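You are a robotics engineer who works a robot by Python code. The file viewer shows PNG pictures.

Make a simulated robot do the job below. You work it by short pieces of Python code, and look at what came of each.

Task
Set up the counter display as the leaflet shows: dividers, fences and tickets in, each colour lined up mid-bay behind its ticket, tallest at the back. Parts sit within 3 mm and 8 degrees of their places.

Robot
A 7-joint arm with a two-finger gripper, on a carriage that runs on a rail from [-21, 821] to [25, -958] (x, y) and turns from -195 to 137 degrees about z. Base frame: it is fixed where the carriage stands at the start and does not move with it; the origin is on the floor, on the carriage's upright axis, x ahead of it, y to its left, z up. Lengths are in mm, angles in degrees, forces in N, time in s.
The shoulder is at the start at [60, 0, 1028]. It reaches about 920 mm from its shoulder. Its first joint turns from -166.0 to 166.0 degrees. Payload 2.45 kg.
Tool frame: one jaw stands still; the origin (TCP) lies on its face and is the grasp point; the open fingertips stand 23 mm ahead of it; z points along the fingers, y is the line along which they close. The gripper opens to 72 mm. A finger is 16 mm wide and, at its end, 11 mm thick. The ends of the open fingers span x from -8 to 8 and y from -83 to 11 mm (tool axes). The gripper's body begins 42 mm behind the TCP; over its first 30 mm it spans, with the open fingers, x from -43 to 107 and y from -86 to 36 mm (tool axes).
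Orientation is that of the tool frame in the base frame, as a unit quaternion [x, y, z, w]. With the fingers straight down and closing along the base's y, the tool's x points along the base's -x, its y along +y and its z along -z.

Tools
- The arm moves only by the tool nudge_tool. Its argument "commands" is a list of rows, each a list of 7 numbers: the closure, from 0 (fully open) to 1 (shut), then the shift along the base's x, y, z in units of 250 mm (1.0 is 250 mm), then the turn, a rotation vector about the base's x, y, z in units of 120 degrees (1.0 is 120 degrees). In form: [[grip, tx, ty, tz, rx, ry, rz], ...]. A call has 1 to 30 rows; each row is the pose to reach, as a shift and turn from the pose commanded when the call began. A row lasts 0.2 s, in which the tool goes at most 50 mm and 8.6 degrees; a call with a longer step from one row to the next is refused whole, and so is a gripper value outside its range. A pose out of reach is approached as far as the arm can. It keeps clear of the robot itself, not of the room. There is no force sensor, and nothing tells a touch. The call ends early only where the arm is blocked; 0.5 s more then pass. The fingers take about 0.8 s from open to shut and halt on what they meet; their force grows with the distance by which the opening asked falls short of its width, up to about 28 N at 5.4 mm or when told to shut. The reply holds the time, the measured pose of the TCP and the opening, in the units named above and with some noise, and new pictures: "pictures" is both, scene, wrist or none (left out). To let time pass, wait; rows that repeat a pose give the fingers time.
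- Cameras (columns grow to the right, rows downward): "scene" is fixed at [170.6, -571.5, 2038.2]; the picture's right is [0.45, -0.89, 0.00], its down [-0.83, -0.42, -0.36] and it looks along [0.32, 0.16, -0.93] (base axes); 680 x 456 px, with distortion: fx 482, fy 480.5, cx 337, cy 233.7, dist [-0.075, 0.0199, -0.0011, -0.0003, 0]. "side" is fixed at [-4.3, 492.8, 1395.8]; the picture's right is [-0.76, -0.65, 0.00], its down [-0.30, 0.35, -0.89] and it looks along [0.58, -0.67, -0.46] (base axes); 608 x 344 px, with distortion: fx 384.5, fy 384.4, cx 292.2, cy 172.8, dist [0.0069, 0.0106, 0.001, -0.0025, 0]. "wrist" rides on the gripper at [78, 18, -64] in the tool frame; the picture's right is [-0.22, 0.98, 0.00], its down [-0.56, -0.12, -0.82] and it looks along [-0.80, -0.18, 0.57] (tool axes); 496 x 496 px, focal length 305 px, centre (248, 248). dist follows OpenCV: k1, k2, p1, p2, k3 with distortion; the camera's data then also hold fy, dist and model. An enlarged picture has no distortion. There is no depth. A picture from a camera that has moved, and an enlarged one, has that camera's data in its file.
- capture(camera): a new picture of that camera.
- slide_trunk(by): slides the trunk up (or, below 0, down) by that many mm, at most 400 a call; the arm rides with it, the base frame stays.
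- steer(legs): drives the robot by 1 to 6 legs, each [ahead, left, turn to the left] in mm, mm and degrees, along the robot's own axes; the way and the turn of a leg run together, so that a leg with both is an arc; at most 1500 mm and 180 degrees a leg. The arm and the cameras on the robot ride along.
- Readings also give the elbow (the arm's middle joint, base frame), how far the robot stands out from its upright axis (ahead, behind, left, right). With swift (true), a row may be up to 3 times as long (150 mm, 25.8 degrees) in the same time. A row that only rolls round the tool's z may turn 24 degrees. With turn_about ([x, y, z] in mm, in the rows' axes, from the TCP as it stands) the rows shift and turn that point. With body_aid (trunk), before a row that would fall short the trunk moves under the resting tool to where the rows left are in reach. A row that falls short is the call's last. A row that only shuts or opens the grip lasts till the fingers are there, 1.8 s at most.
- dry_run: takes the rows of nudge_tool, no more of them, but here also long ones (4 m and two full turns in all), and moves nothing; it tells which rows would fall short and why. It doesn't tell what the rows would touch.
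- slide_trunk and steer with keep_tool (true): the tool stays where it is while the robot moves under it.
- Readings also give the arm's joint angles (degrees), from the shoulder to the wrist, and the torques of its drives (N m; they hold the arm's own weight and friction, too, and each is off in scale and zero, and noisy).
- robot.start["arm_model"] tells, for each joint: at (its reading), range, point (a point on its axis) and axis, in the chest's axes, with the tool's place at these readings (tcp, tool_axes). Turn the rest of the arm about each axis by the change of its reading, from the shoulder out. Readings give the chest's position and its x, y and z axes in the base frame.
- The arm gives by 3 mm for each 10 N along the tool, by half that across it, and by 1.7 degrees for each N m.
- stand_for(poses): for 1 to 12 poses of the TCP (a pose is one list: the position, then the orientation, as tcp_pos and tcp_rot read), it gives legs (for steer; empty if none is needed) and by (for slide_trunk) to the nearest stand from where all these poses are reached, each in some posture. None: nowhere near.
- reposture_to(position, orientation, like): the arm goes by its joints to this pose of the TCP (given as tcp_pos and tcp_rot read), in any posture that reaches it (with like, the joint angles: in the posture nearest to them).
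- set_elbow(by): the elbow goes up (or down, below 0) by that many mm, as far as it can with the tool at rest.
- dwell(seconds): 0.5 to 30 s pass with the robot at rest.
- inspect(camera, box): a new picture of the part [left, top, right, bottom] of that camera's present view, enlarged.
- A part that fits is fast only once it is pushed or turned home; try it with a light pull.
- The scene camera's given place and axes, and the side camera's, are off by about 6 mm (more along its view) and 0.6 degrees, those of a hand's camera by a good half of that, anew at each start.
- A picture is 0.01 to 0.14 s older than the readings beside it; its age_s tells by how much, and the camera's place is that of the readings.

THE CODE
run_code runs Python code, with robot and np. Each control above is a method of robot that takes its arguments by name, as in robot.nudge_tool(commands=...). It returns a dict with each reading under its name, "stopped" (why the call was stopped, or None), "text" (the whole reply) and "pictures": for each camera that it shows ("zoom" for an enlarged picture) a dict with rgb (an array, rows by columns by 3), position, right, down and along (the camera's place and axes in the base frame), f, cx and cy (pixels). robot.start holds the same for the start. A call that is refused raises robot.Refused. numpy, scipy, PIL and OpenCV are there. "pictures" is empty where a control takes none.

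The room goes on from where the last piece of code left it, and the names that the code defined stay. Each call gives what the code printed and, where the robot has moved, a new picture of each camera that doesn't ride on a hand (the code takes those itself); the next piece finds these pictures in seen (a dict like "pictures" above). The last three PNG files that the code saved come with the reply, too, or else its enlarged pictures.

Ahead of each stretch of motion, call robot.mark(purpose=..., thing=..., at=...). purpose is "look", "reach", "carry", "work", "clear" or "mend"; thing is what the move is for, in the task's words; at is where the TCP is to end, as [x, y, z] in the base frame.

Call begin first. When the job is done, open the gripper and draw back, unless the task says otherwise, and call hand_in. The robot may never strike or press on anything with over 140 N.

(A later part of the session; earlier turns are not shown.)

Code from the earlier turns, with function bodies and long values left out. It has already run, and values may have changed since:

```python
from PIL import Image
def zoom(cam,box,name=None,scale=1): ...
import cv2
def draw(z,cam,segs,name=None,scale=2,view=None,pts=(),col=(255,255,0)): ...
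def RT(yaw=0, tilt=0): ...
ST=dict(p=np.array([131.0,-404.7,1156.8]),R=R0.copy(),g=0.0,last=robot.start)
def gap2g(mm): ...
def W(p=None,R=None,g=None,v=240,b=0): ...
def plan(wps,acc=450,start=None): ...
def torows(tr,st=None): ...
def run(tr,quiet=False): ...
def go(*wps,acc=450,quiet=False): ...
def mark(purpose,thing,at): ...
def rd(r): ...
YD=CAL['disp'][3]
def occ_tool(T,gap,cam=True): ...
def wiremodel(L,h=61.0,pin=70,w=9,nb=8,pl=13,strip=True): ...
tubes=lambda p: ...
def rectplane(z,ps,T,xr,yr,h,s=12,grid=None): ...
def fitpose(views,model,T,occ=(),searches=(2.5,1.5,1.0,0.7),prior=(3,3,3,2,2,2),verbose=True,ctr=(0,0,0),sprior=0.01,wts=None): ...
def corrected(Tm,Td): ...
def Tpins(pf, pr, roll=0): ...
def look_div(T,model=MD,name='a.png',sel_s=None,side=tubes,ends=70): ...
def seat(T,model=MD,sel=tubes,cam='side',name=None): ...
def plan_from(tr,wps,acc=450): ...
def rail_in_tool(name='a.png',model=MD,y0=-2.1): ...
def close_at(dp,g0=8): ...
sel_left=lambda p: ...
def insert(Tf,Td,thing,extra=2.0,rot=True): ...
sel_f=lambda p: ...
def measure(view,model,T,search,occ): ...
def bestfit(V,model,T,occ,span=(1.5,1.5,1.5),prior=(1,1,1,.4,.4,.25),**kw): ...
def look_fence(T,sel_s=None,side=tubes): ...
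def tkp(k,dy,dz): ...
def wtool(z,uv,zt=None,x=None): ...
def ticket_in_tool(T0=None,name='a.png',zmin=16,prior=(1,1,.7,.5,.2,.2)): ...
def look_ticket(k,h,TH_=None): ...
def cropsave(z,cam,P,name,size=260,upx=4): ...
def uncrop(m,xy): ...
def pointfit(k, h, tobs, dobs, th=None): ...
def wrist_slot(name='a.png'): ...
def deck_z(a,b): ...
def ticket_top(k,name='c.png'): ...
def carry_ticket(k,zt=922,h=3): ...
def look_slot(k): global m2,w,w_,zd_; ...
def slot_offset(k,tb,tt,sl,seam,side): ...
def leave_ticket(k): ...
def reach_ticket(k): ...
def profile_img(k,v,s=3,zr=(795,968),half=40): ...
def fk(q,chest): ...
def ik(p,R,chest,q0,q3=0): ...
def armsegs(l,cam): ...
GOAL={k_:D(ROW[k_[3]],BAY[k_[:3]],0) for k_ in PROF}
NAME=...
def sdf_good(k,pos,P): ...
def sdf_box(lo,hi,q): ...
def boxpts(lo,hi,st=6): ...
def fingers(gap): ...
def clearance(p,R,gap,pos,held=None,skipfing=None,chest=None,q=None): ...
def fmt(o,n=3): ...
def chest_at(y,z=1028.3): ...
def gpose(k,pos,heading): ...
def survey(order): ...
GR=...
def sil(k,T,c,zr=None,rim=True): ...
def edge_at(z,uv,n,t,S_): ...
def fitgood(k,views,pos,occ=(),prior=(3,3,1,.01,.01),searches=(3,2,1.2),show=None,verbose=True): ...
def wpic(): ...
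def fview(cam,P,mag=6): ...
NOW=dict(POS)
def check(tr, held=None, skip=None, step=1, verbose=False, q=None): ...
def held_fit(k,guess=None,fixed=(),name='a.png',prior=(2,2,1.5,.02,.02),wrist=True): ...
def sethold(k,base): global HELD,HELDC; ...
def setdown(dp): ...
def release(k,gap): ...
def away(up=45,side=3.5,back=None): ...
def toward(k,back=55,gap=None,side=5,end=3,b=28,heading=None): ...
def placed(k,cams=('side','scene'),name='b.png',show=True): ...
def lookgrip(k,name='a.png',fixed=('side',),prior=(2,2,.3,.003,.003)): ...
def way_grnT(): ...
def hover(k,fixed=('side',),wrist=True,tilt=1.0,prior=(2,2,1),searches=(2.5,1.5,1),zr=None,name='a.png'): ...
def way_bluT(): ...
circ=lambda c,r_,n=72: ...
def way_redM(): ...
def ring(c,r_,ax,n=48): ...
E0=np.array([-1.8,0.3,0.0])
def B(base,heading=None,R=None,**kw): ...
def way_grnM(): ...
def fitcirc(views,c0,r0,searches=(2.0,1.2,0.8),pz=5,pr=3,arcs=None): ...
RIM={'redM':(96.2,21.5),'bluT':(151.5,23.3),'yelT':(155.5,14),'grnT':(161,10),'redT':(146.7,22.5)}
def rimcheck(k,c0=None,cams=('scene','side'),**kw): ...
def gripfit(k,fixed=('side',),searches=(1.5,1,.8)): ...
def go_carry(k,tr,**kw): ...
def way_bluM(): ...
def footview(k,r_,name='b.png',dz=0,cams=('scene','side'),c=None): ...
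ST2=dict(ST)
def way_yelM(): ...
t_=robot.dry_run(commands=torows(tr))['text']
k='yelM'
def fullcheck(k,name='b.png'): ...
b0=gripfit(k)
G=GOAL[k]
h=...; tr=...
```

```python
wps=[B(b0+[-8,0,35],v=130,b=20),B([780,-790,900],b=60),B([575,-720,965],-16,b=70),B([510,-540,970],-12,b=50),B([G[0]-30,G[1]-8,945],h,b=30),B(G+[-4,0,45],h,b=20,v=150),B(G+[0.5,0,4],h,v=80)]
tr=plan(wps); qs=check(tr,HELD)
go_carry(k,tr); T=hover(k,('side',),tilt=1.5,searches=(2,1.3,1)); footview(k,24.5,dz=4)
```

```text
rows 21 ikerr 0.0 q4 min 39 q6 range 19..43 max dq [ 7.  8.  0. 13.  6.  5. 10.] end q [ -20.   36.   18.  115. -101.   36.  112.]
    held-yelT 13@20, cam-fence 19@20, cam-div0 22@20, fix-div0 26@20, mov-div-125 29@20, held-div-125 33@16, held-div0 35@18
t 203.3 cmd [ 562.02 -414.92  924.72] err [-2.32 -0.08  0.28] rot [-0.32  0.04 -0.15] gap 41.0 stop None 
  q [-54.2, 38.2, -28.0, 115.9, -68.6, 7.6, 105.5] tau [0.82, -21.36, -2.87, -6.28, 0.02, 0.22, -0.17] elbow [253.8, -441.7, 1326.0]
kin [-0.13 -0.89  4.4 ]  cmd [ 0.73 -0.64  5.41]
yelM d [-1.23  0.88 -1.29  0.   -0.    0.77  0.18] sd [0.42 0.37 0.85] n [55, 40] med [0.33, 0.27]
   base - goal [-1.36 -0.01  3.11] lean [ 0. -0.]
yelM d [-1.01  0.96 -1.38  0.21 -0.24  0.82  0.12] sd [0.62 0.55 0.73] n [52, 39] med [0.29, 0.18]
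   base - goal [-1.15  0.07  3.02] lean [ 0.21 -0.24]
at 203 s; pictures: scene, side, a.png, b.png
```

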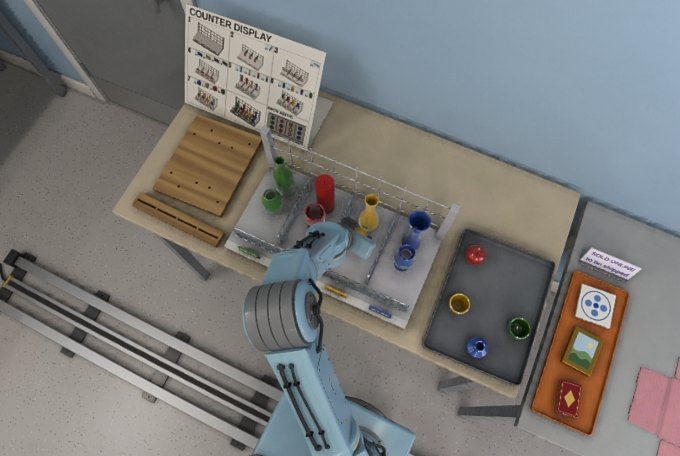

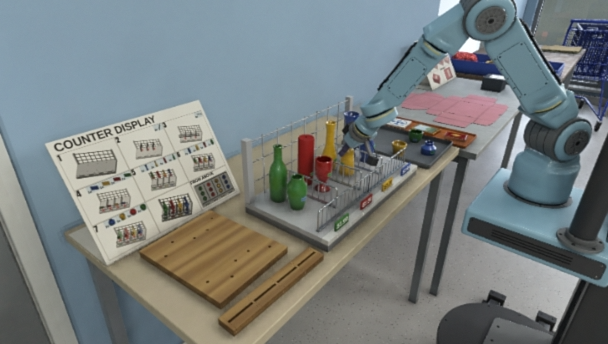

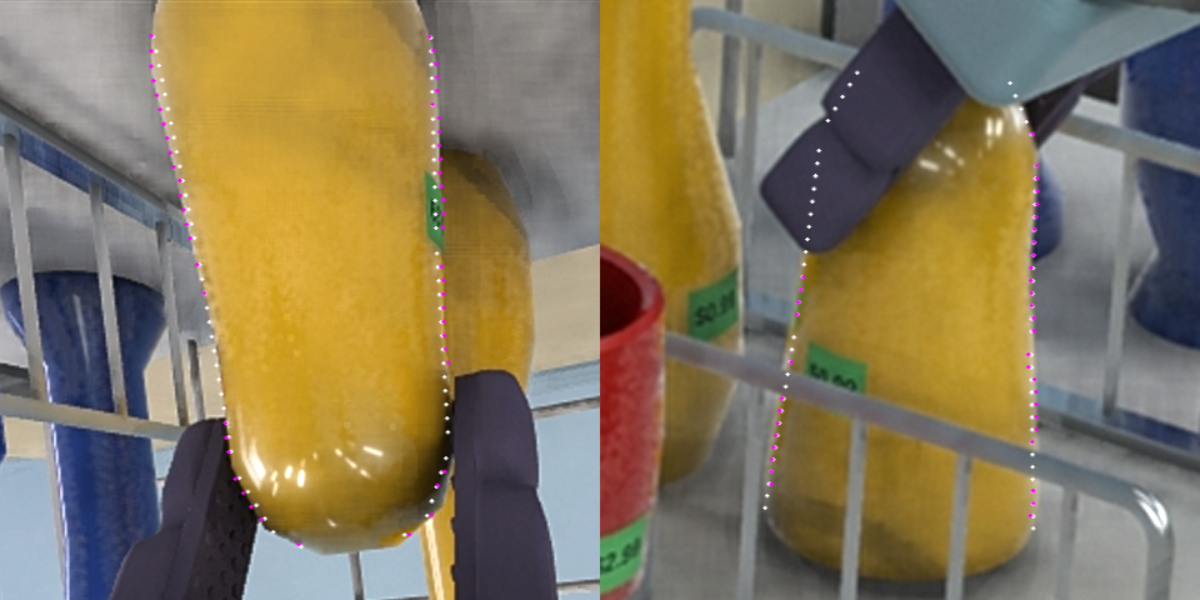

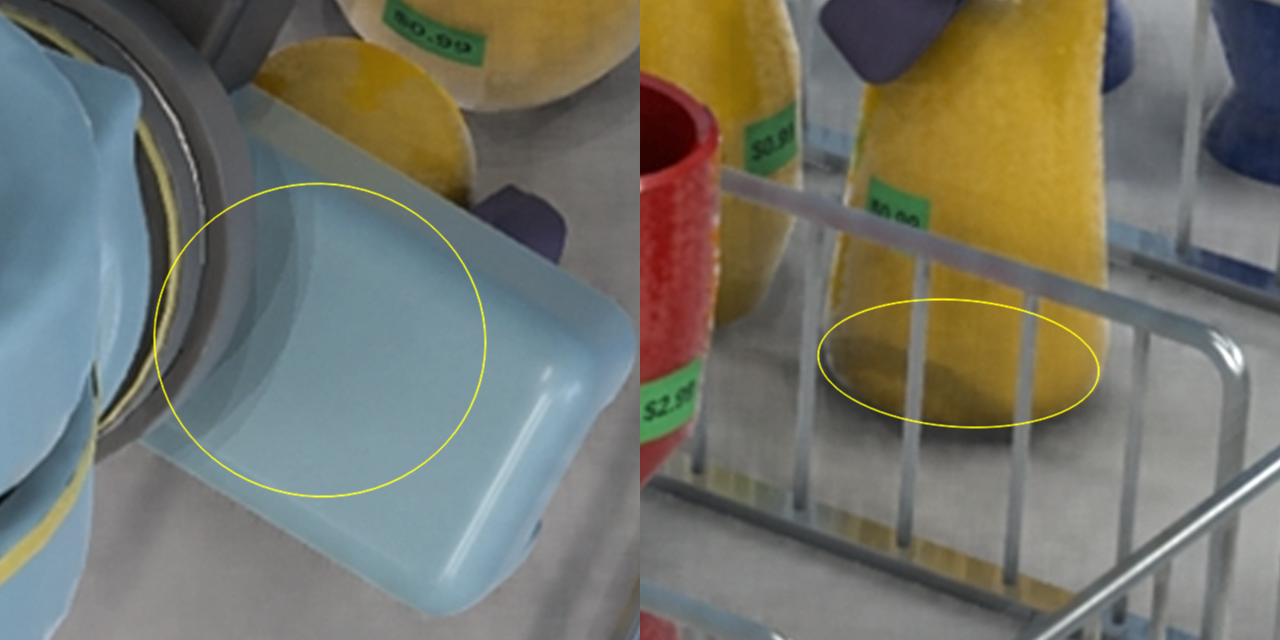

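```python
r=setdown([1.6,0.2,-4.8])
T=hover(k,('side',),tilt=1.5,searches=(2,1.3,1)); footview(k,24.5)
z=zoom('scene',[250,95,325,150],'c.png',2)
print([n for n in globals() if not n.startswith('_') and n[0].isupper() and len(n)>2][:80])
```

```text
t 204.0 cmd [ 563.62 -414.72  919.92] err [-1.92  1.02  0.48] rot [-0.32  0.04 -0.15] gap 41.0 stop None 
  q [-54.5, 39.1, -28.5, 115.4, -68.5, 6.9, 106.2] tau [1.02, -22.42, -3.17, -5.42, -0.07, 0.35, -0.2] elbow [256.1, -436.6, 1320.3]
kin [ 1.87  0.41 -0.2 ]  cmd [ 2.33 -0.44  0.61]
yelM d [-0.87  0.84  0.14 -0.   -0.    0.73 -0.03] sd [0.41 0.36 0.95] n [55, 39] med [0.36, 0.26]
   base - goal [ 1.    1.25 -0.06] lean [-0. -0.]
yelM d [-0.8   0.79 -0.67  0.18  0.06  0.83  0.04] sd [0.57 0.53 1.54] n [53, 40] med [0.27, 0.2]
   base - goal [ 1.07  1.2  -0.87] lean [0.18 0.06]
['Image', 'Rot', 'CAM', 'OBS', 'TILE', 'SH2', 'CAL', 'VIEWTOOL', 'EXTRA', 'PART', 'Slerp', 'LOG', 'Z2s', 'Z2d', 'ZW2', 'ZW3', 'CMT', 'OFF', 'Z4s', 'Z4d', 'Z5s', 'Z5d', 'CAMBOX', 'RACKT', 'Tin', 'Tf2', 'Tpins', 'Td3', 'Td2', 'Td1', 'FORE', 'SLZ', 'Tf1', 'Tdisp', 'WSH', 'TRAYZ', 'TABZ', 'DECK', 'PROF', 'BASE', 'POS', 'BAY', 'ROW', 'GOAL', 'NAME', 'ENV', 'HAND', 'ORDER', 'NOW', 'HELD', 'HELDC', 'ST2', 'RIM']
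at 204 s; pictures: scene, side, a.png, b.png, c.png
```

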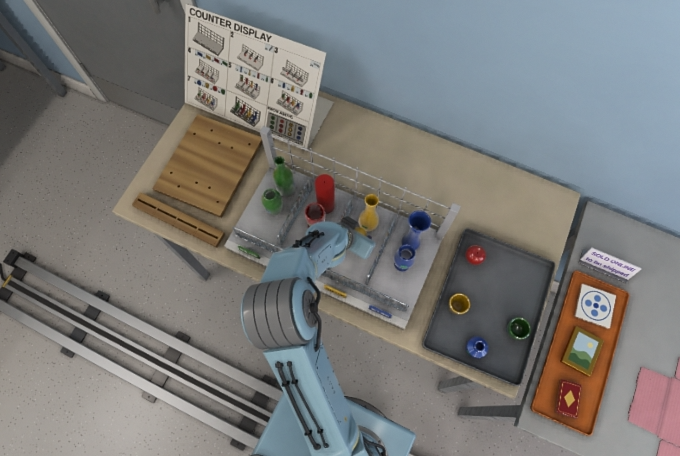

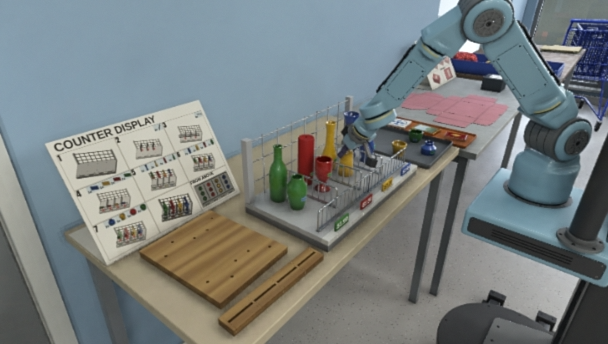

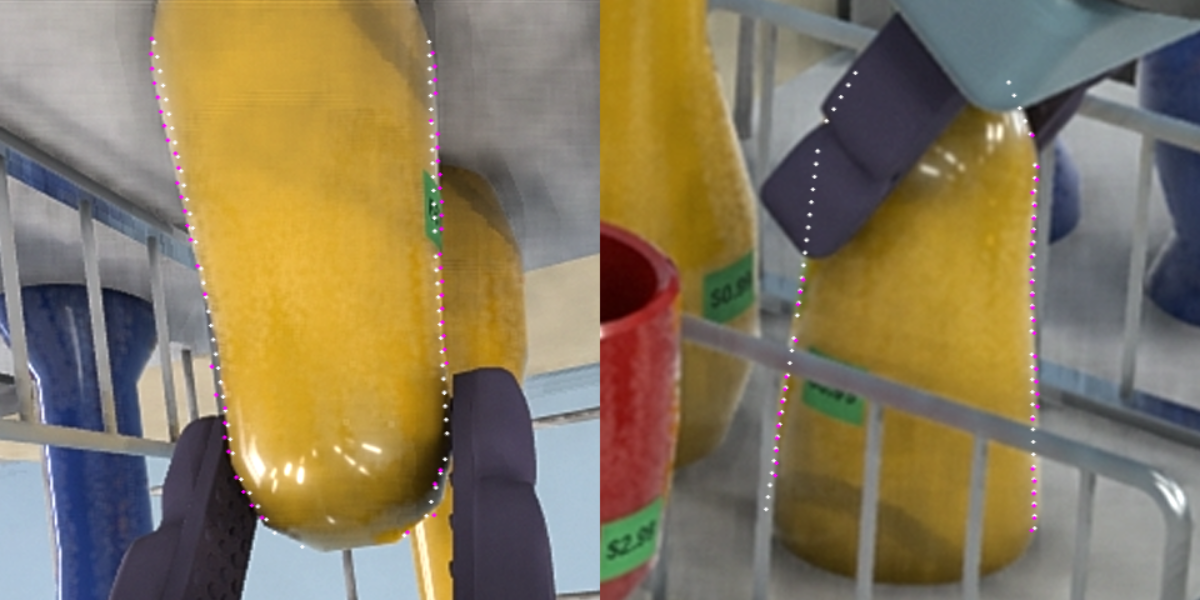

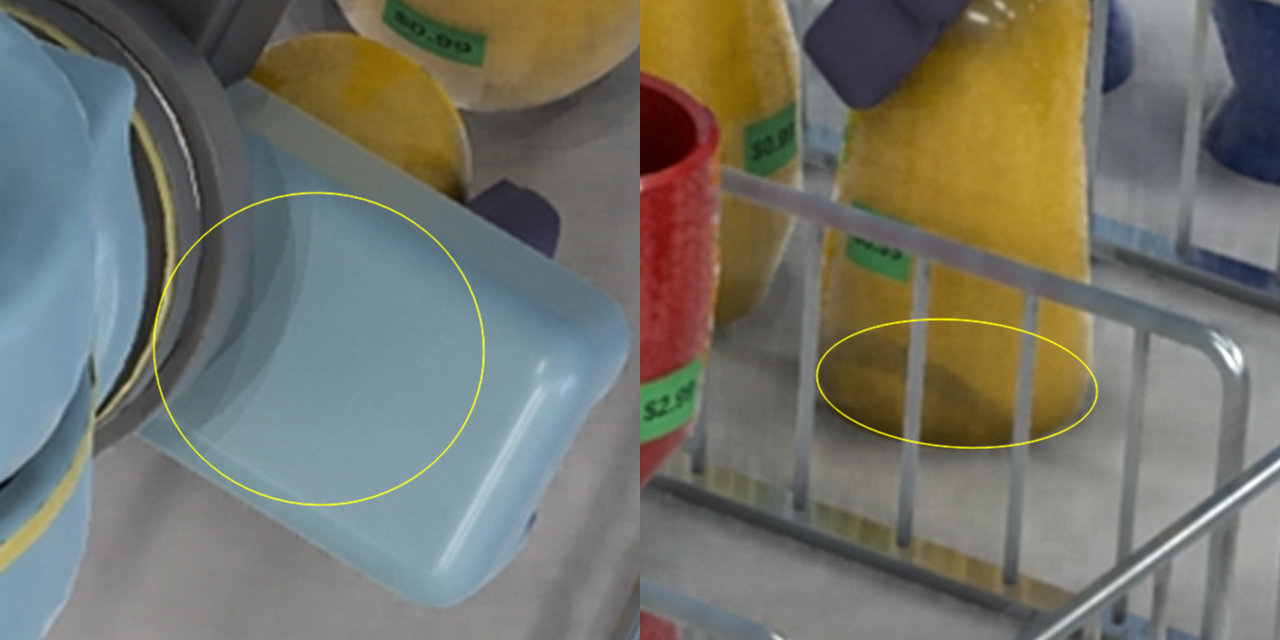

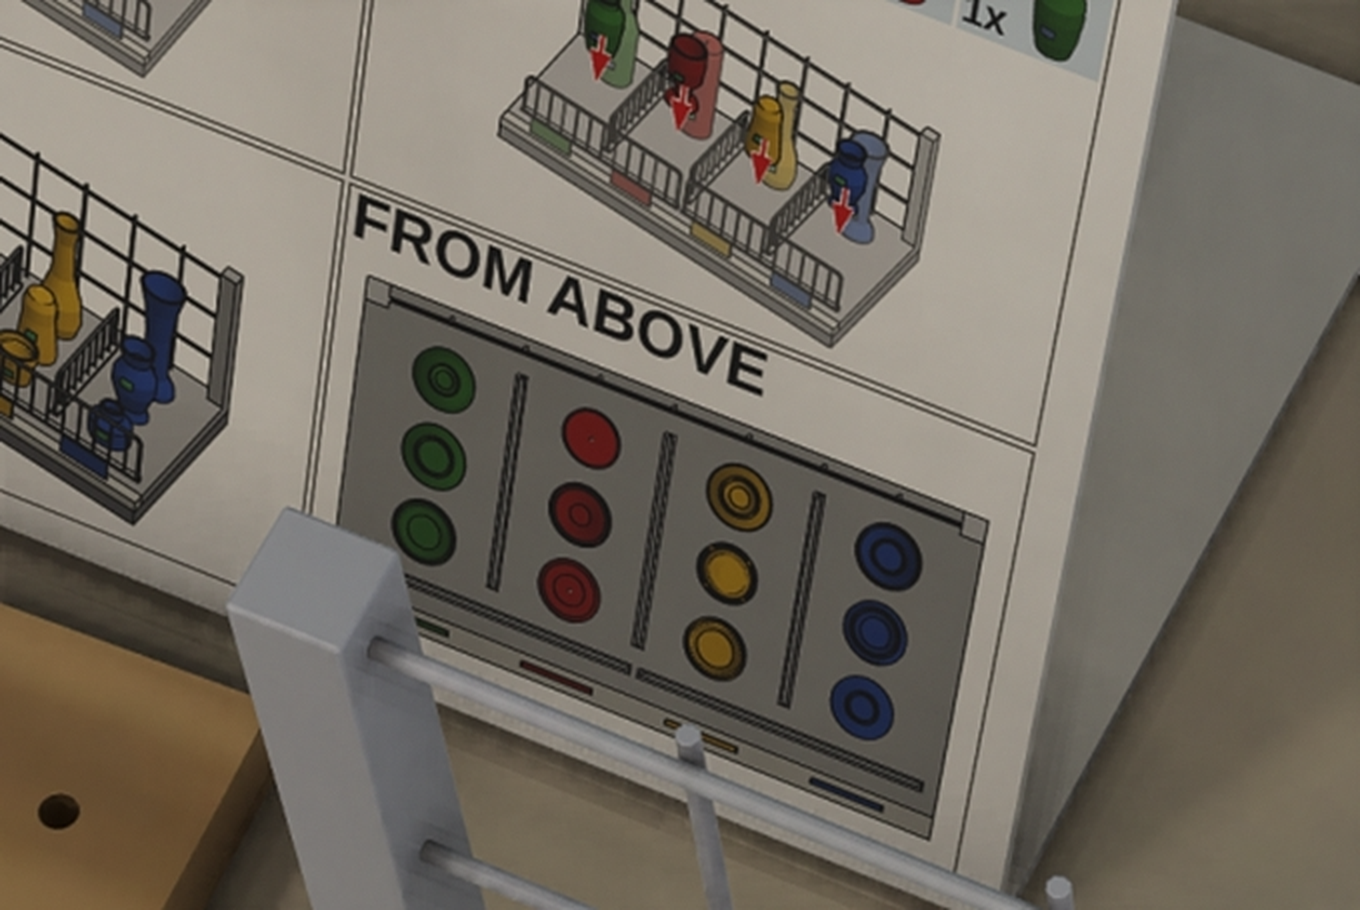

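```python
NOW[k]=GOAL[k]+[1,1,0]; ST2=dict(ST); ST2['g']=gap2g(52)
def way_fix():
    p,R=gpose('redM',NOW['redM'],YD); p=p-E0; y_,z_=R[:,1],R[:,2]
    return away(48,side=3)+[W([535,-375,990],RT(-2,24),gap2g(61),b=30),W(p-50*z_+4.5*y_,R,b=22),W(p+2.5*y_,v=100)]
tr=plan(way_fix(),start=ST2); qs=check(tr,verbose=True); t_=robot.dry_run(commands=torows(tr))['text']; print(t_)
```

```text
0 [ 559. -411.  927.] [-55.  38. -28. 115. -64.   8. 101.] e0 fix-yelM 4, mov-yelM 9, cam-fence 21
1 [ 546. -409.  946.] [-57.  35. -28. 117. -58.  10.  94.] e0 fix-yelM 13, mov-yelM 16, fix-div0 32
2 [ 536. -398.  968.] [-58.  32. -28. 115. -30.  15.  62.] e0 mov-yelM 30, fix-yelM 38, fix-div0 48
3 [ 536. -380.  983.] [-57.  32. -28. 110. -10.  24.  36.] e0 mov-yelM 39, fix-redM 46, fix-yelM 59
4 [ 539. -348.  987.] [-58.  34. -28. 103.  -3.  34.  24.] e0 fix-redM 33, mov-yelM 43, fix-redT 53
5 [ 545. -313.  983.] [-59.  38. -28.  96.   0.  42.  18.] e0 fix-redM 28, fix-redT 44, mov-redM 50
6 [ 549. -291.  977.] [-59.  41. -28.  91.   2.  47.  15.] e0 fix-redM 22, mov-redM 29, fix-redT 43
7 [ 555. -284.  961.] [-58.  44. -28.  89.   4.  47.  14.] e0 fix-redM 8, mov-redM 11, fix-redT 40
8 [ 559. -285.  942.] [-58.  45. -28.  89.   6.  45.  13.] e0 fix-redM 3, mov-redM 9, mov-div0 24
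9 [ 562. -285.  932.] [-58.  47. -28.  89.   7.  44.  13.] e0 fix-redM 2, mov-redM 9, mov-div0 16
rows 10 ikerr 0.0 q4 min 89 q6 range 8..47 max dq [ 1.  4.  0.  7. 28. 10. 32.] end q [-58.  47. -28.  89.   7.  44.  13.]
    fix-redM 2@9, fix-yelM 4@0, mov-redM 9@8, mov-yelM 9@0, mov-div0 16@9, box-redT 17@9, cam-fence 21@0
every row is in reach
at 204 s; pictures: scene, side
```

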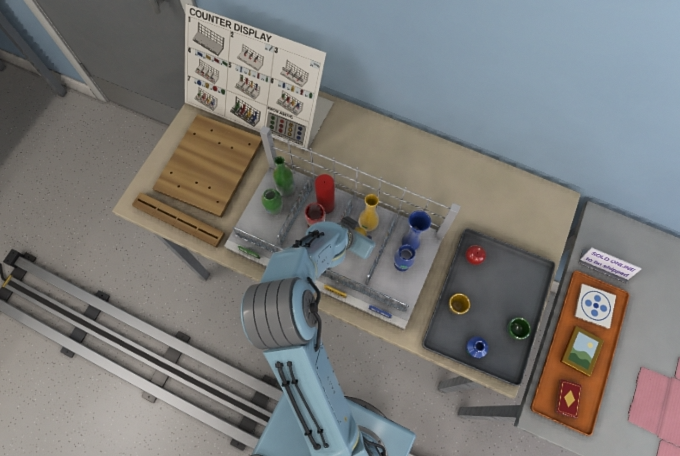

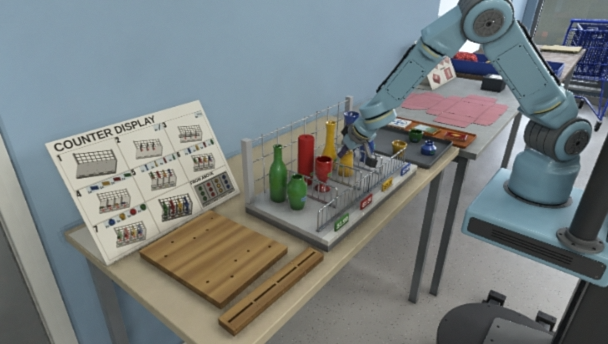

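```python
def way_fix():
    p,R=gpose('redM',NOW['redM'],YD); p=p-E0; y_,z_=R[:,1],R[:,2]
    a=away(52,side=3); a[1]['v']=120
    return a+[W([533,-375,998],RT(-2,24),gap2g(62),b=30,v=150),W(p-60*z_+5.5*y_,R,b=20),W(p+2.5*y_,v=110)]
r=release('yelM',52)
k='redM'; GR[k]=(886,12,15,YD,24.6,-655,0)
tr=plan(way_fix()); qs=check(tr); mark('mend',NAME[k],tr[-1][0]); r=run(tr)
T,im=placed('yelM',name='b.png')
w=wpic(); T_=rd(ST['last']); sv=fview('side',NOW[k]+[0,0,48])
T,im=fitgood(k,[w,sv],NOW[k],occ=occ_tool(T_,62,cam=True)[:4],show=True,prior=(2,2,.3,.003,.003),searches=(1.2,1,.8)); Image.fromarray(cv2.resize(im,None,fx=1.3,fy=1.3)).save('a.png')
print('goblet - goal',T[0]-GOAL[k]); p,R=gpose(k,T[0],YD); print('wanted-now tool',(p-T_[0])@T_[1])
```

```text
rows 11 ikerr 0.0 q4 min 89 q6 range 8..48 max dq [ 1.  4.  0.  7. 24.  9. 29.] end q [-58.  47. -28.  89.   7.  43.  13.]
    fix-redM 2@10, fix-yelM 5@0, mov-yelM 8@0, mov-redM 10@9, mov-div0 15@10, box-redT 17@10, cam-fence 21@0
t 207.2 cmd [ 562.32 -285.63  931.61] err [-1.32 -0.07  0.09] rot [-0.32 -0.29  0.02] gap 62.0 stop None 
  q [-33.1, 43.7, 10.9, 89.2, -40.0, 45.4, 47.9] tau [0.68, -27.01, 0.96, -6.95, -0.21, -0.07, -0.11] elbow [329.5, -477.7, 1294.3]
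yelM d [ 0.54  1.54  0.02 -0.   -0.   -0.07  0.7 ] sd [0.38 0.18 0.31] n [47, 58] med [0.45, 0.15]
placed yelM off (a,b,h) [0.58 1.52 0.02]
redM d [-0.07 -0.06 -0.01  0.   -0.    0.07  0.51] sd [0.41 0.39 0.25] n [39, 38] med [0.27, 0.22]
goblet - goal [ 2.03 -0.66 -0.01]
wanted-now tool [ 0.56 -2.17 -0.04]
at 207 s; pictures: scene, side, b.png, a.png
```

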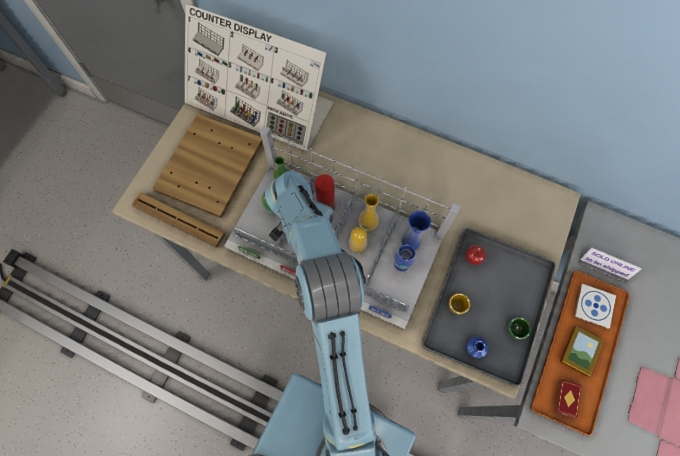

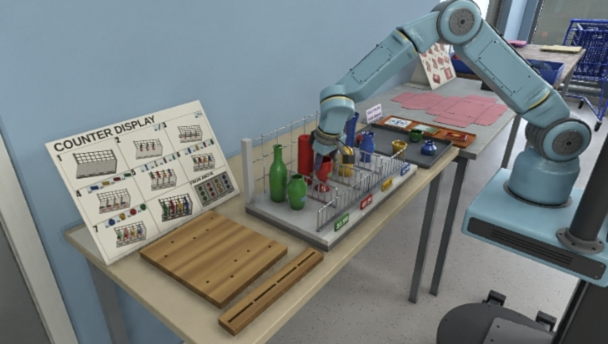

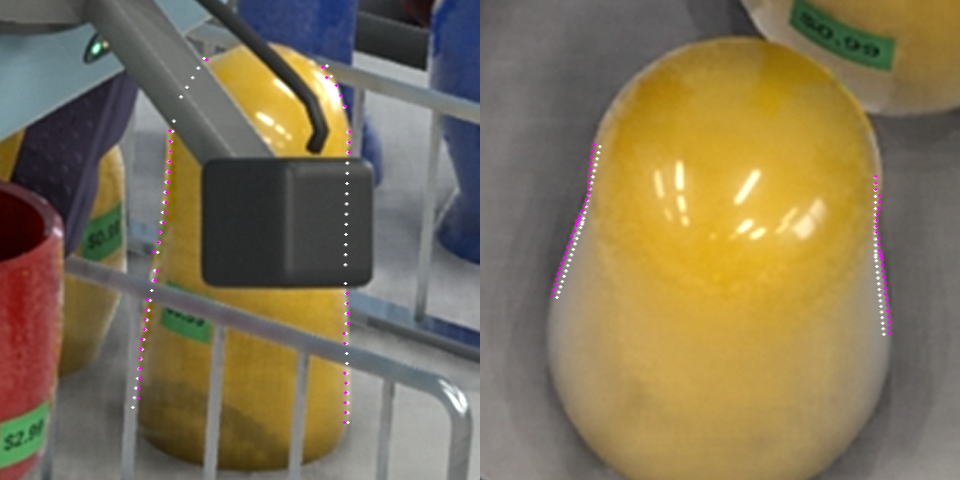

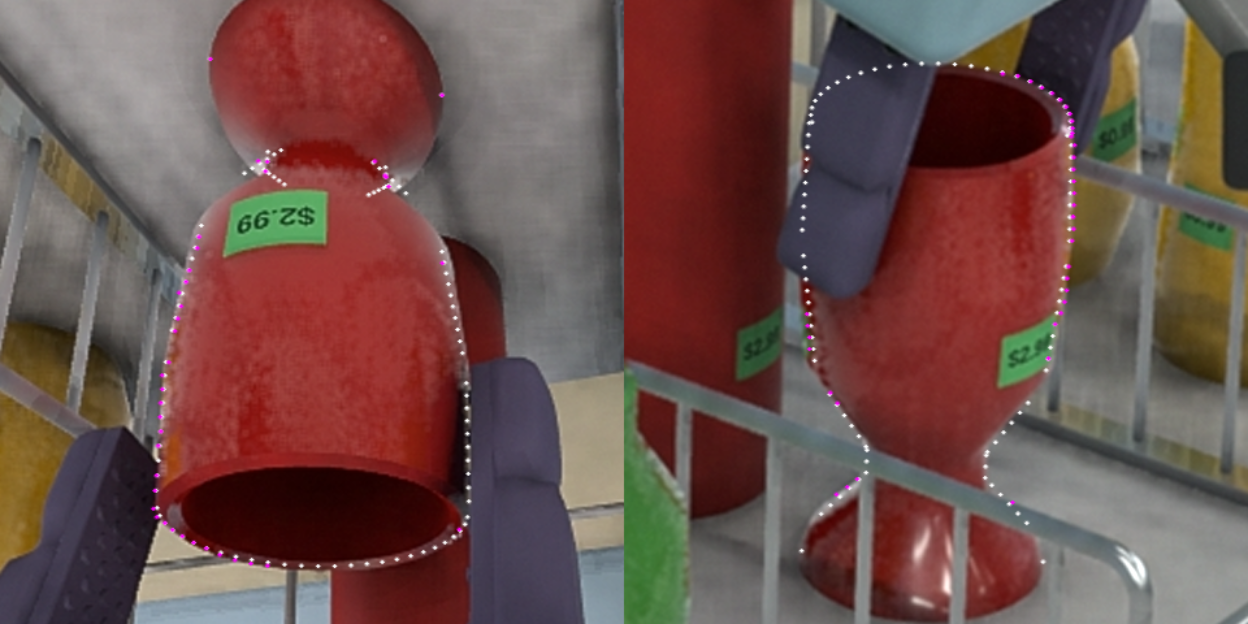

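```python
NOW['yelM']=GOAL['yelM']+[.55,1.5,0]
R=ST['R']; r=close_at(R@np.array([0,-1.9,0]),g0=54)
b0=NOW[k]+[0,0.4,0]; sethold(k,b0); p0=ST['p'].copy(); mark('mend',NAME[k],p0+[-2,0,0])
r=go(W(p0+[-0.6,0,3.5],v=30,b=1),W(p0+[-2.0,0.2,3.5],v=30,b=1),W(p0+[-2.0,0.2,-0.3],v=30))
T=hover(k,('side',),tilt=1.5,searches=(1.2,1,.8))
z2,ps2=fview('side',GOAL[k]+[0,0,20],6); im2=draw(z2,'side',[circ(GOAL[k]+[0,0,0.2],23.5),circ(GOAL[k]+[0,0,94.9],21.2)],scale=3)
Image.fromarray(im2[:, 500:1350]).save('b.png')
```

```text
t 208.3 cmd [ 562.37 -287.53  931.61] err [-1.37  0.03 -1.21] rot [-0.21 -0.06  0.03] gap 48.9 stop None 
  q [-32.7, 43.6, 11.0, 89.6, -39.8, 44.9, 47.8] tau [0.49, -26.43, 1.52, -7.5, -0.15, -0.15, -0.09] elbow [329.8, -481.5, 1296.9]
t 209.1 cmd [ 560.37 -287.33  931.31] err [-1.97  1.13 -0.01] rot [ 0.01 -0.4   0.18] gap 48.9 stop None 
  q [-33.0, 43.5, 10.8, 89.8, -39.8, 44.7, 48.2] tau [0.11, -25.29, 1.66, -6.87, 0.06, 0.08, -0.13] elbow [329.4, -479.5, 1298.5]
kin [0.13 1.47 0.83]  cmd [ 0.1 -0.  -0.3]
redM d [-0.04 -0.12 -0.55  0.   -0.    0.28  0.54] sd [0.51 0.34 0.35] n [51, 36] med [0.19, 0.21]
   base - goal [0.09 1.35 0.28] lean [ 0. -0.]
redM d [ 0.75 -0.02 -0.55  0.58 -0.47 -0.06  0.19] sd [0.59 0.72 0.32] n [55, 38] med [0.18, 0.16]
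   base - goal [0.88 1.46 0.28] lean [ 0.58 -0.47]
at 209 s; pictures: scene, side, a.png, b.png
```

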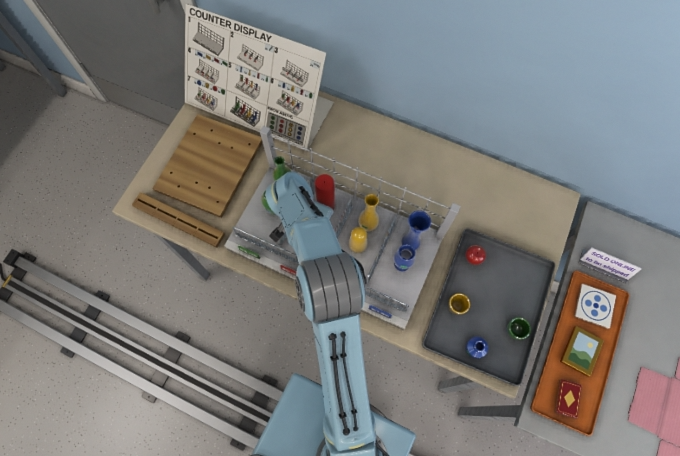

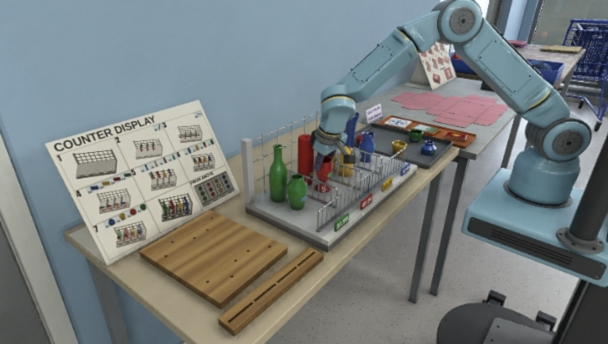

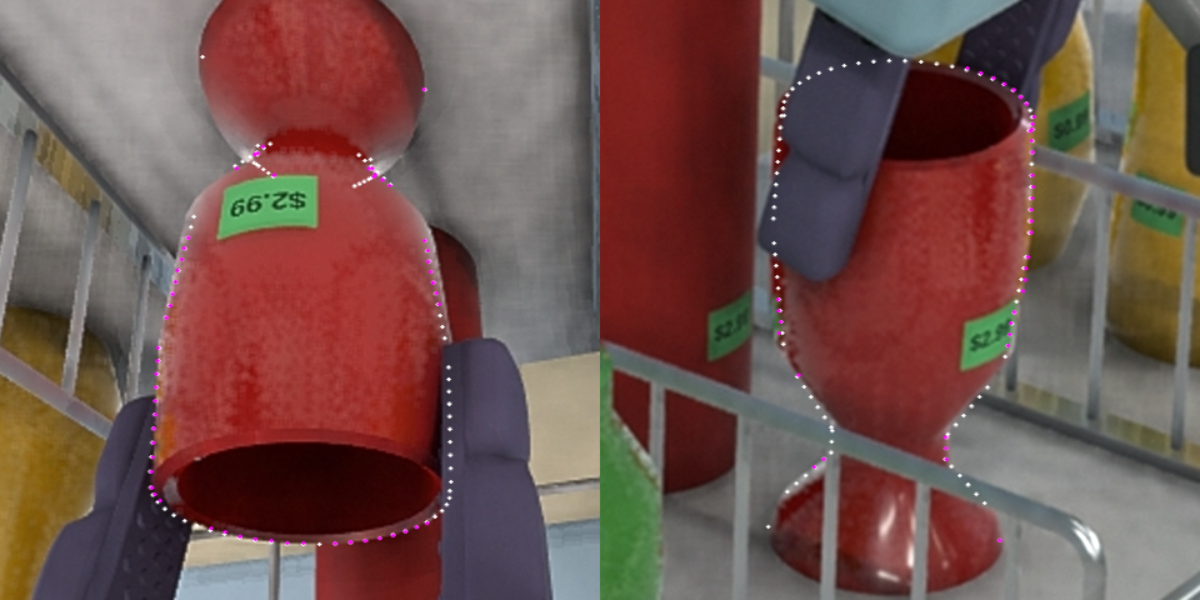

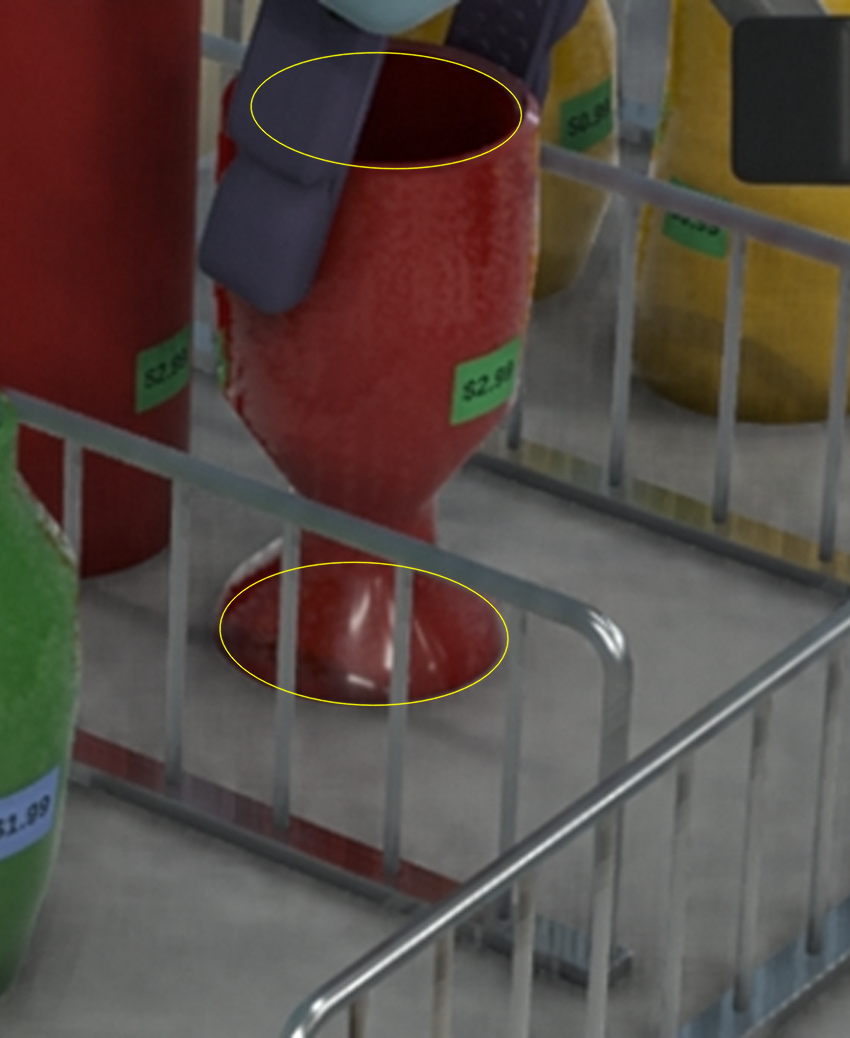

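```python
NOW[k]=GOAL[k].copy()
r=release('redM',60)
k='grnS'
tr=plan(away(52,side=3)+[W([515,-380,1000],b=50),W([520,-720,985],RT(-50,9),gap2g(68),b=70)]+toward('grnS',back=62,gap=68,b=35)); qs=check(tr)
t_=robot.dry_run(commands=torows(tr))['text']; assert 'every row' in t_
mark('reach',NAME[k],tr[-1][0]); r=run(tr)
x,im=rimcheck('redM'); T,im2=placed('yelM',name=None); Image.fromarray(np.hstack([cv2.resize(im,(960,480)),im2])).save('b.png')
dp,T=lookgrip(k,fixed=('side',))
```

```text
rows 20 ikerr 0.0 q4 min 89 q6 range 33..49 max dq [6. 5. 0. 7. 1. 4. 2.] end q [ 31.  47.  11. 102. -37.  33.  58.]
    fix-redM 3@0, fix-grnS 3@19, mov-redM 8@0, mov-grnS 11@18, mov-table 22@19, fix-table 22@19, mov-div0 24@0
t 214.1 cmd [ 567.79 -882.91  845.96] err [-3.59  0.01 -1.96] rot [0.09 0.07 0.29] gap 68.1 stop None 
  q [21.8, 46.2, -2.5, 102.6, -15.7, 29.6, 41.2] tau [-0.13, -25.82, -0.49, -5.43, 0.02, -0.09, -0.05] elbow [375.9, -772.5, 1281.5]
redM off [1.23 0.04] h 94.9 r 21.2 [(70, 0.11), (60, 0.11)]
yelM d [ 0.62  1.55  0.   -0.   -0.   -0.07  0.68] sd [0.22 0.15 0.29] n [62, 58] med [0.35, 0.16]
placed yelM off (a,b,h) [0.67 1.53 0.  ]
grnS d [ 1.49 -0.58 -2.35  0.   -0.    0.36  0.97] sd [0.47 1.42 0.62] n [35, 34] med [0.31, 0.3]
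wanted - now (tool axes) [-2.61  1.34  0.75]  base [ 2.36 -1.86 -0.39] from prior [-1.78  0.24 -1.73]
at 214 s; pictures: scene, side, b.png, a.png
```

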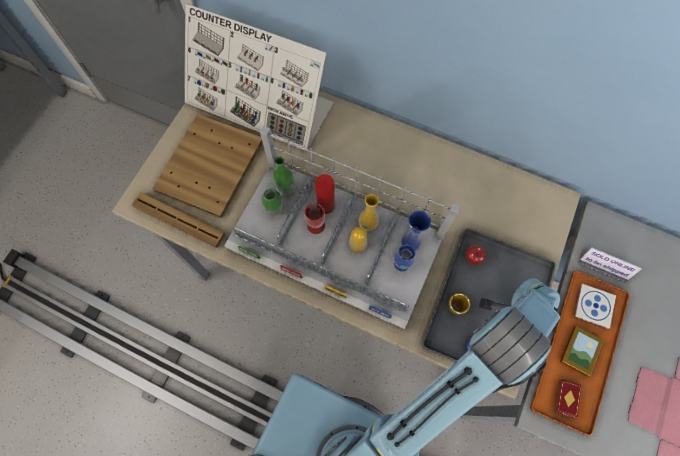

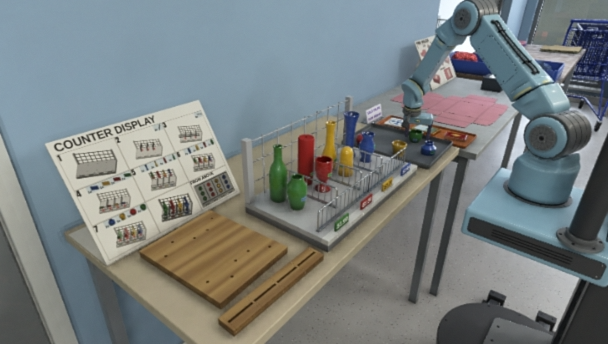

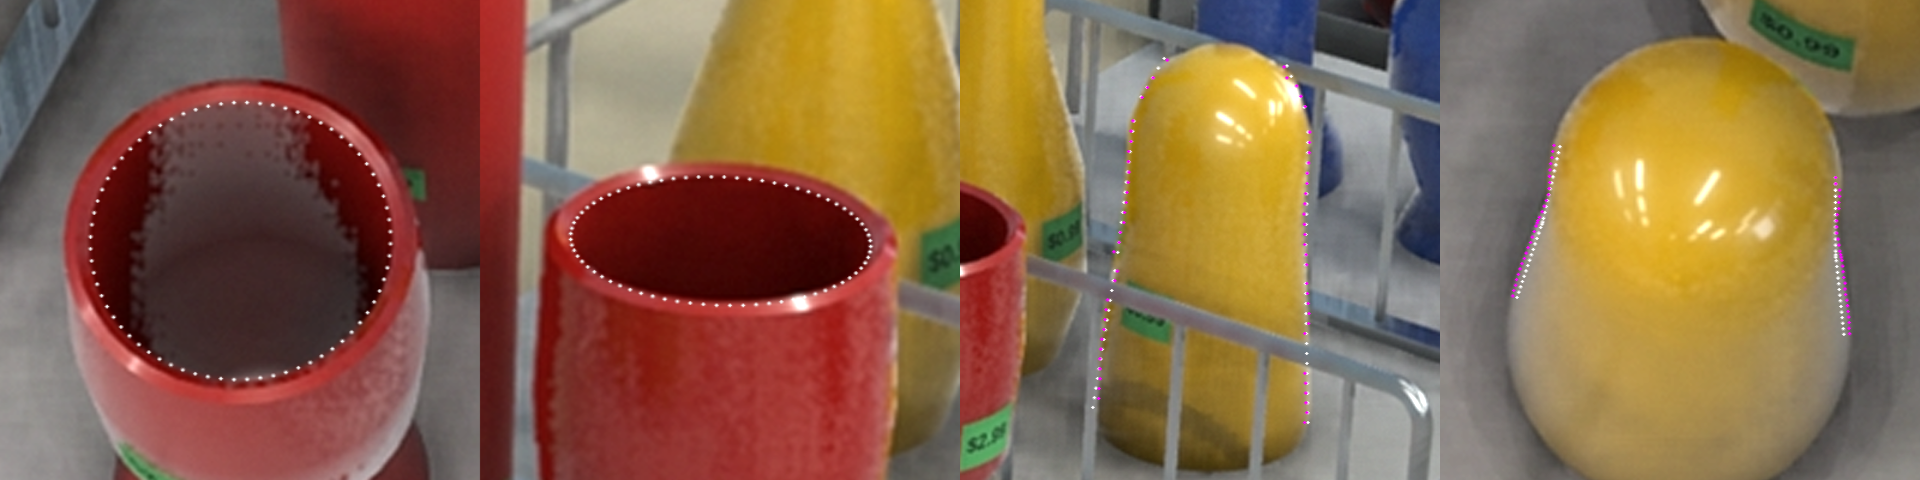

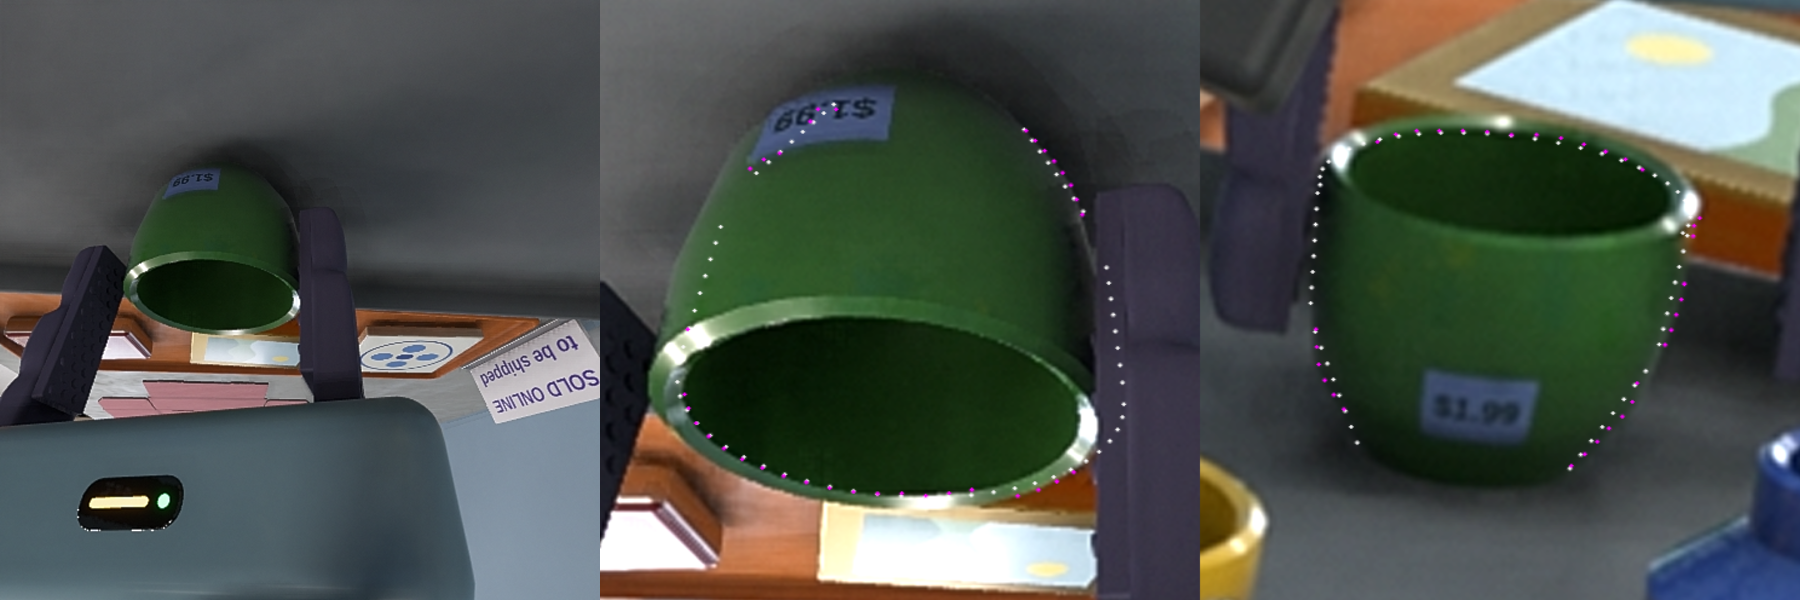

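```python
NOW['redM']=GOAL['redM']+[1.2,0,0]
RIM['grnS']=(42,23.3)
def rimtool(k,c,fixed=('side',),name='a.png',**kw):
    h_,r_=RIM[k]; w=wpic(); T_=rd(ST['last']); c=np.array(c,float)+[0,0,h_]
    x,st,im=fitcirc([w]+[fview(cam,c,6) for cam in fixed],c,r_,**kw); Image.fromarray(cv2.resize(im,None,fx=1.5,fy=1.5)).save(name)
    print(k,'rim',x,st,'in tool',(x[:3]-T_[0])@T_[1]); return x
T_=rd(ST['last']); c=NOW[k]-2.8*T_[1][:,1]*[1,1,0]
x=rimtool(k,c,fixed=(),pz=.5,pr=1,name='b.png'); x=rimtool(k,c,pz=1,pr=1)
```

```text
grnS rim [ 540.32 -894.37  846.45   22.61] [(71, 0.07)] in tool [ -0.5  -26.5   -2.39]
grnS rim [ 539.64 -897.5   846.08   24.73] [(53, 0.11), (45, 0.21)] in tool [ -2.97 -28.44  -1.68]
at 214 s; pictures: b.png, a.png
```

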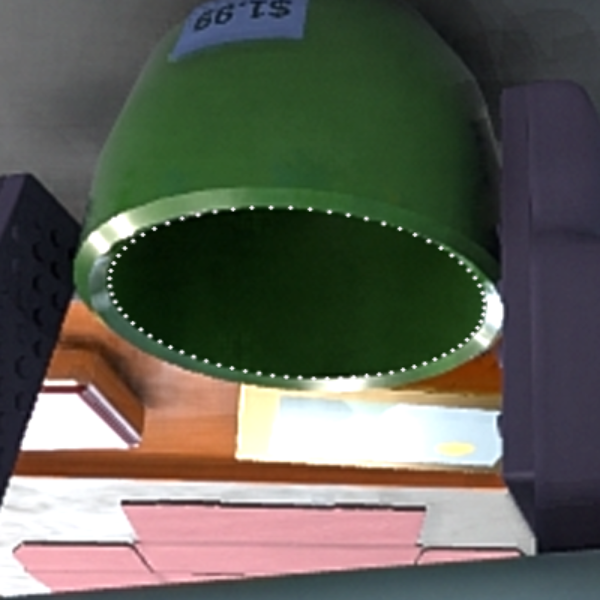

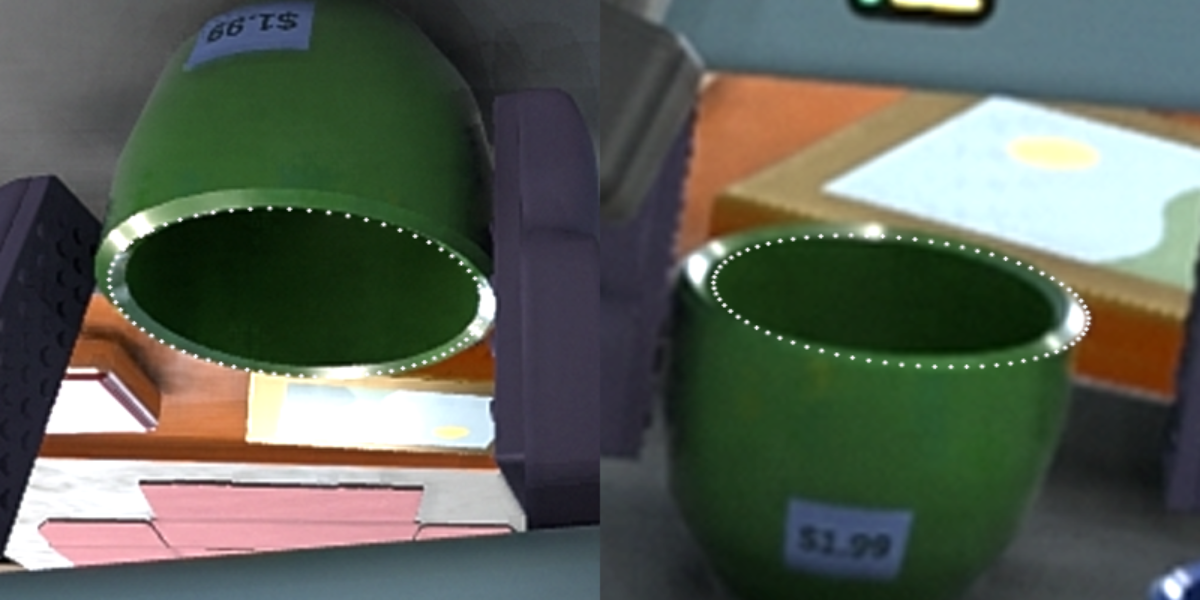

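```python
R=ST['R']; r=close_at(R@np.array([-1.6,-0.8,0]),g0=60)
x=rimtool(k,np.r_[x[:2]*0+[540.3,-895.3],804.5],fixed=(),pz=.5,pr=1,name='a.png')
sv=fview('side',NOW[k]+[0,0,25]); xs,st,im=fitcirc([sv],NOW[k]+[0,0,42],23,pz=.3,pr=1); print(xs,st); Image.fromarray(im).save('b.png')
```

```text
t 215.2 cmd [ 567.73 -884.68  846.18] err [-2.33  1.08  0.02] rot [0.09 0.07 0.29] gap 53.2 stop None 
  q [22.0, 46.2, -2.5, 102.4, -15.7, 29.9, 41.0] tau [0.4, -24.74, -0.31, -5.38, -0.01, -0.06, -0.17] elbow [372.6, -775.3, 1282.7]
grnS rim [ 541.35 -895.87  846.49   23.17] [(69, 0.07)] in tool [ -0.85 -26.99  -0.16]
[ 542.58 -895.08  846.5    22.46] [(72, 0.16)]
at 215 s; pictures: scene, side, a.png, b.png
```

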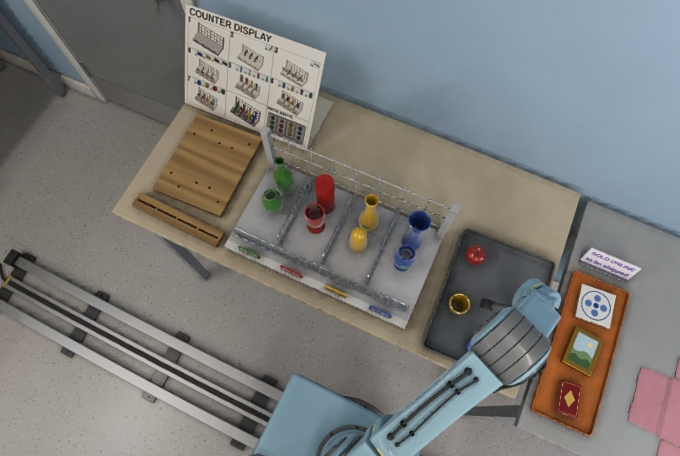

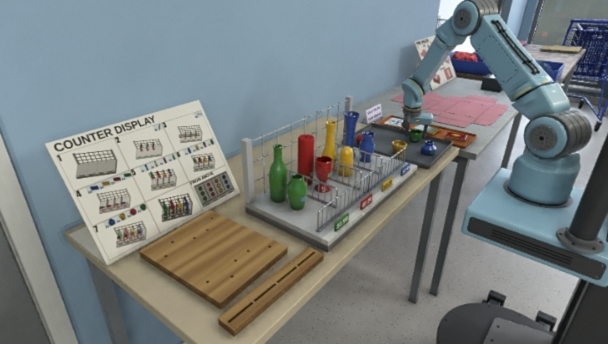

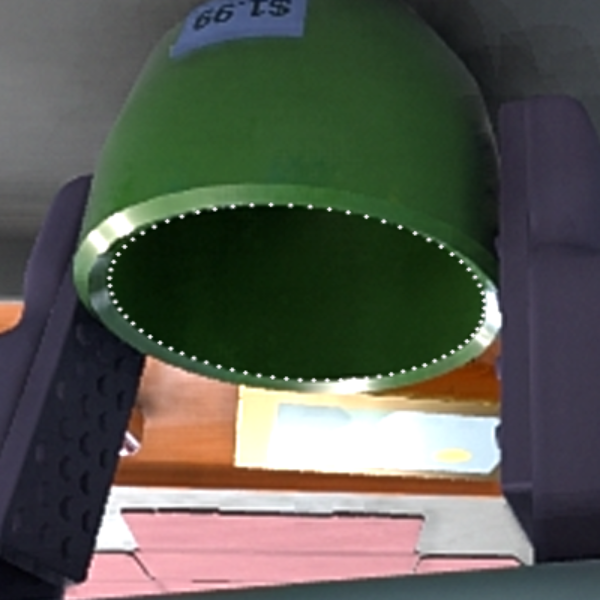

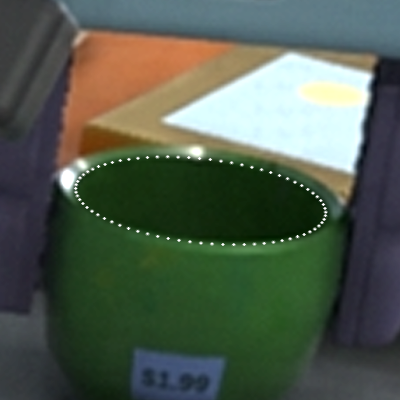

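```python
T_=rd(ST['last']); b0=T_[0]+T_[1]@np.array([-0.15,-26.6,-0.7]); b0[2]=804.5; sethold(k,b0); print(b0,HELD); RIM['grnS']=(42.3,22.97)
G=GOAL[k]; h=YD
def way_short(k,b0,h,vias):
    G=GOAL[k]
    return [B(b0+[0,0,55],v=160,b=30)]+vias+[B([G[0]-2,G[1]-10,935],h,b=35),B(G+[-0.5,0,35],h,b=15,v=150),B(G+[0.3,0,4],h,v=80)]
tr=plan(way_short(k,b0,h,[B([505,-760,935],-45,b=60),B([485,-450,950],h,b=70)])); qs=check(tr,HELD)
```

```text
[ 541.37 -895.01  804.5 ] ('grnS', array([  5.67, -26.58,  41.32]))
rows 23 ikerr 0.0 q4 min 74 q6 range 32..62 max dq [6. 5. 0. 8. 1. 5. 3.] end q [-53.  54.  -2.  74. -20.  54.  39.]
    held-grnM 10@22, box-grnM 15@22, mov-div125 16@22, held-fence 18@21, body-div125 21@22, fix-deck 22@22, body-grnM 31@21
at 215 s; pictures: none, as the robot has not moved
```

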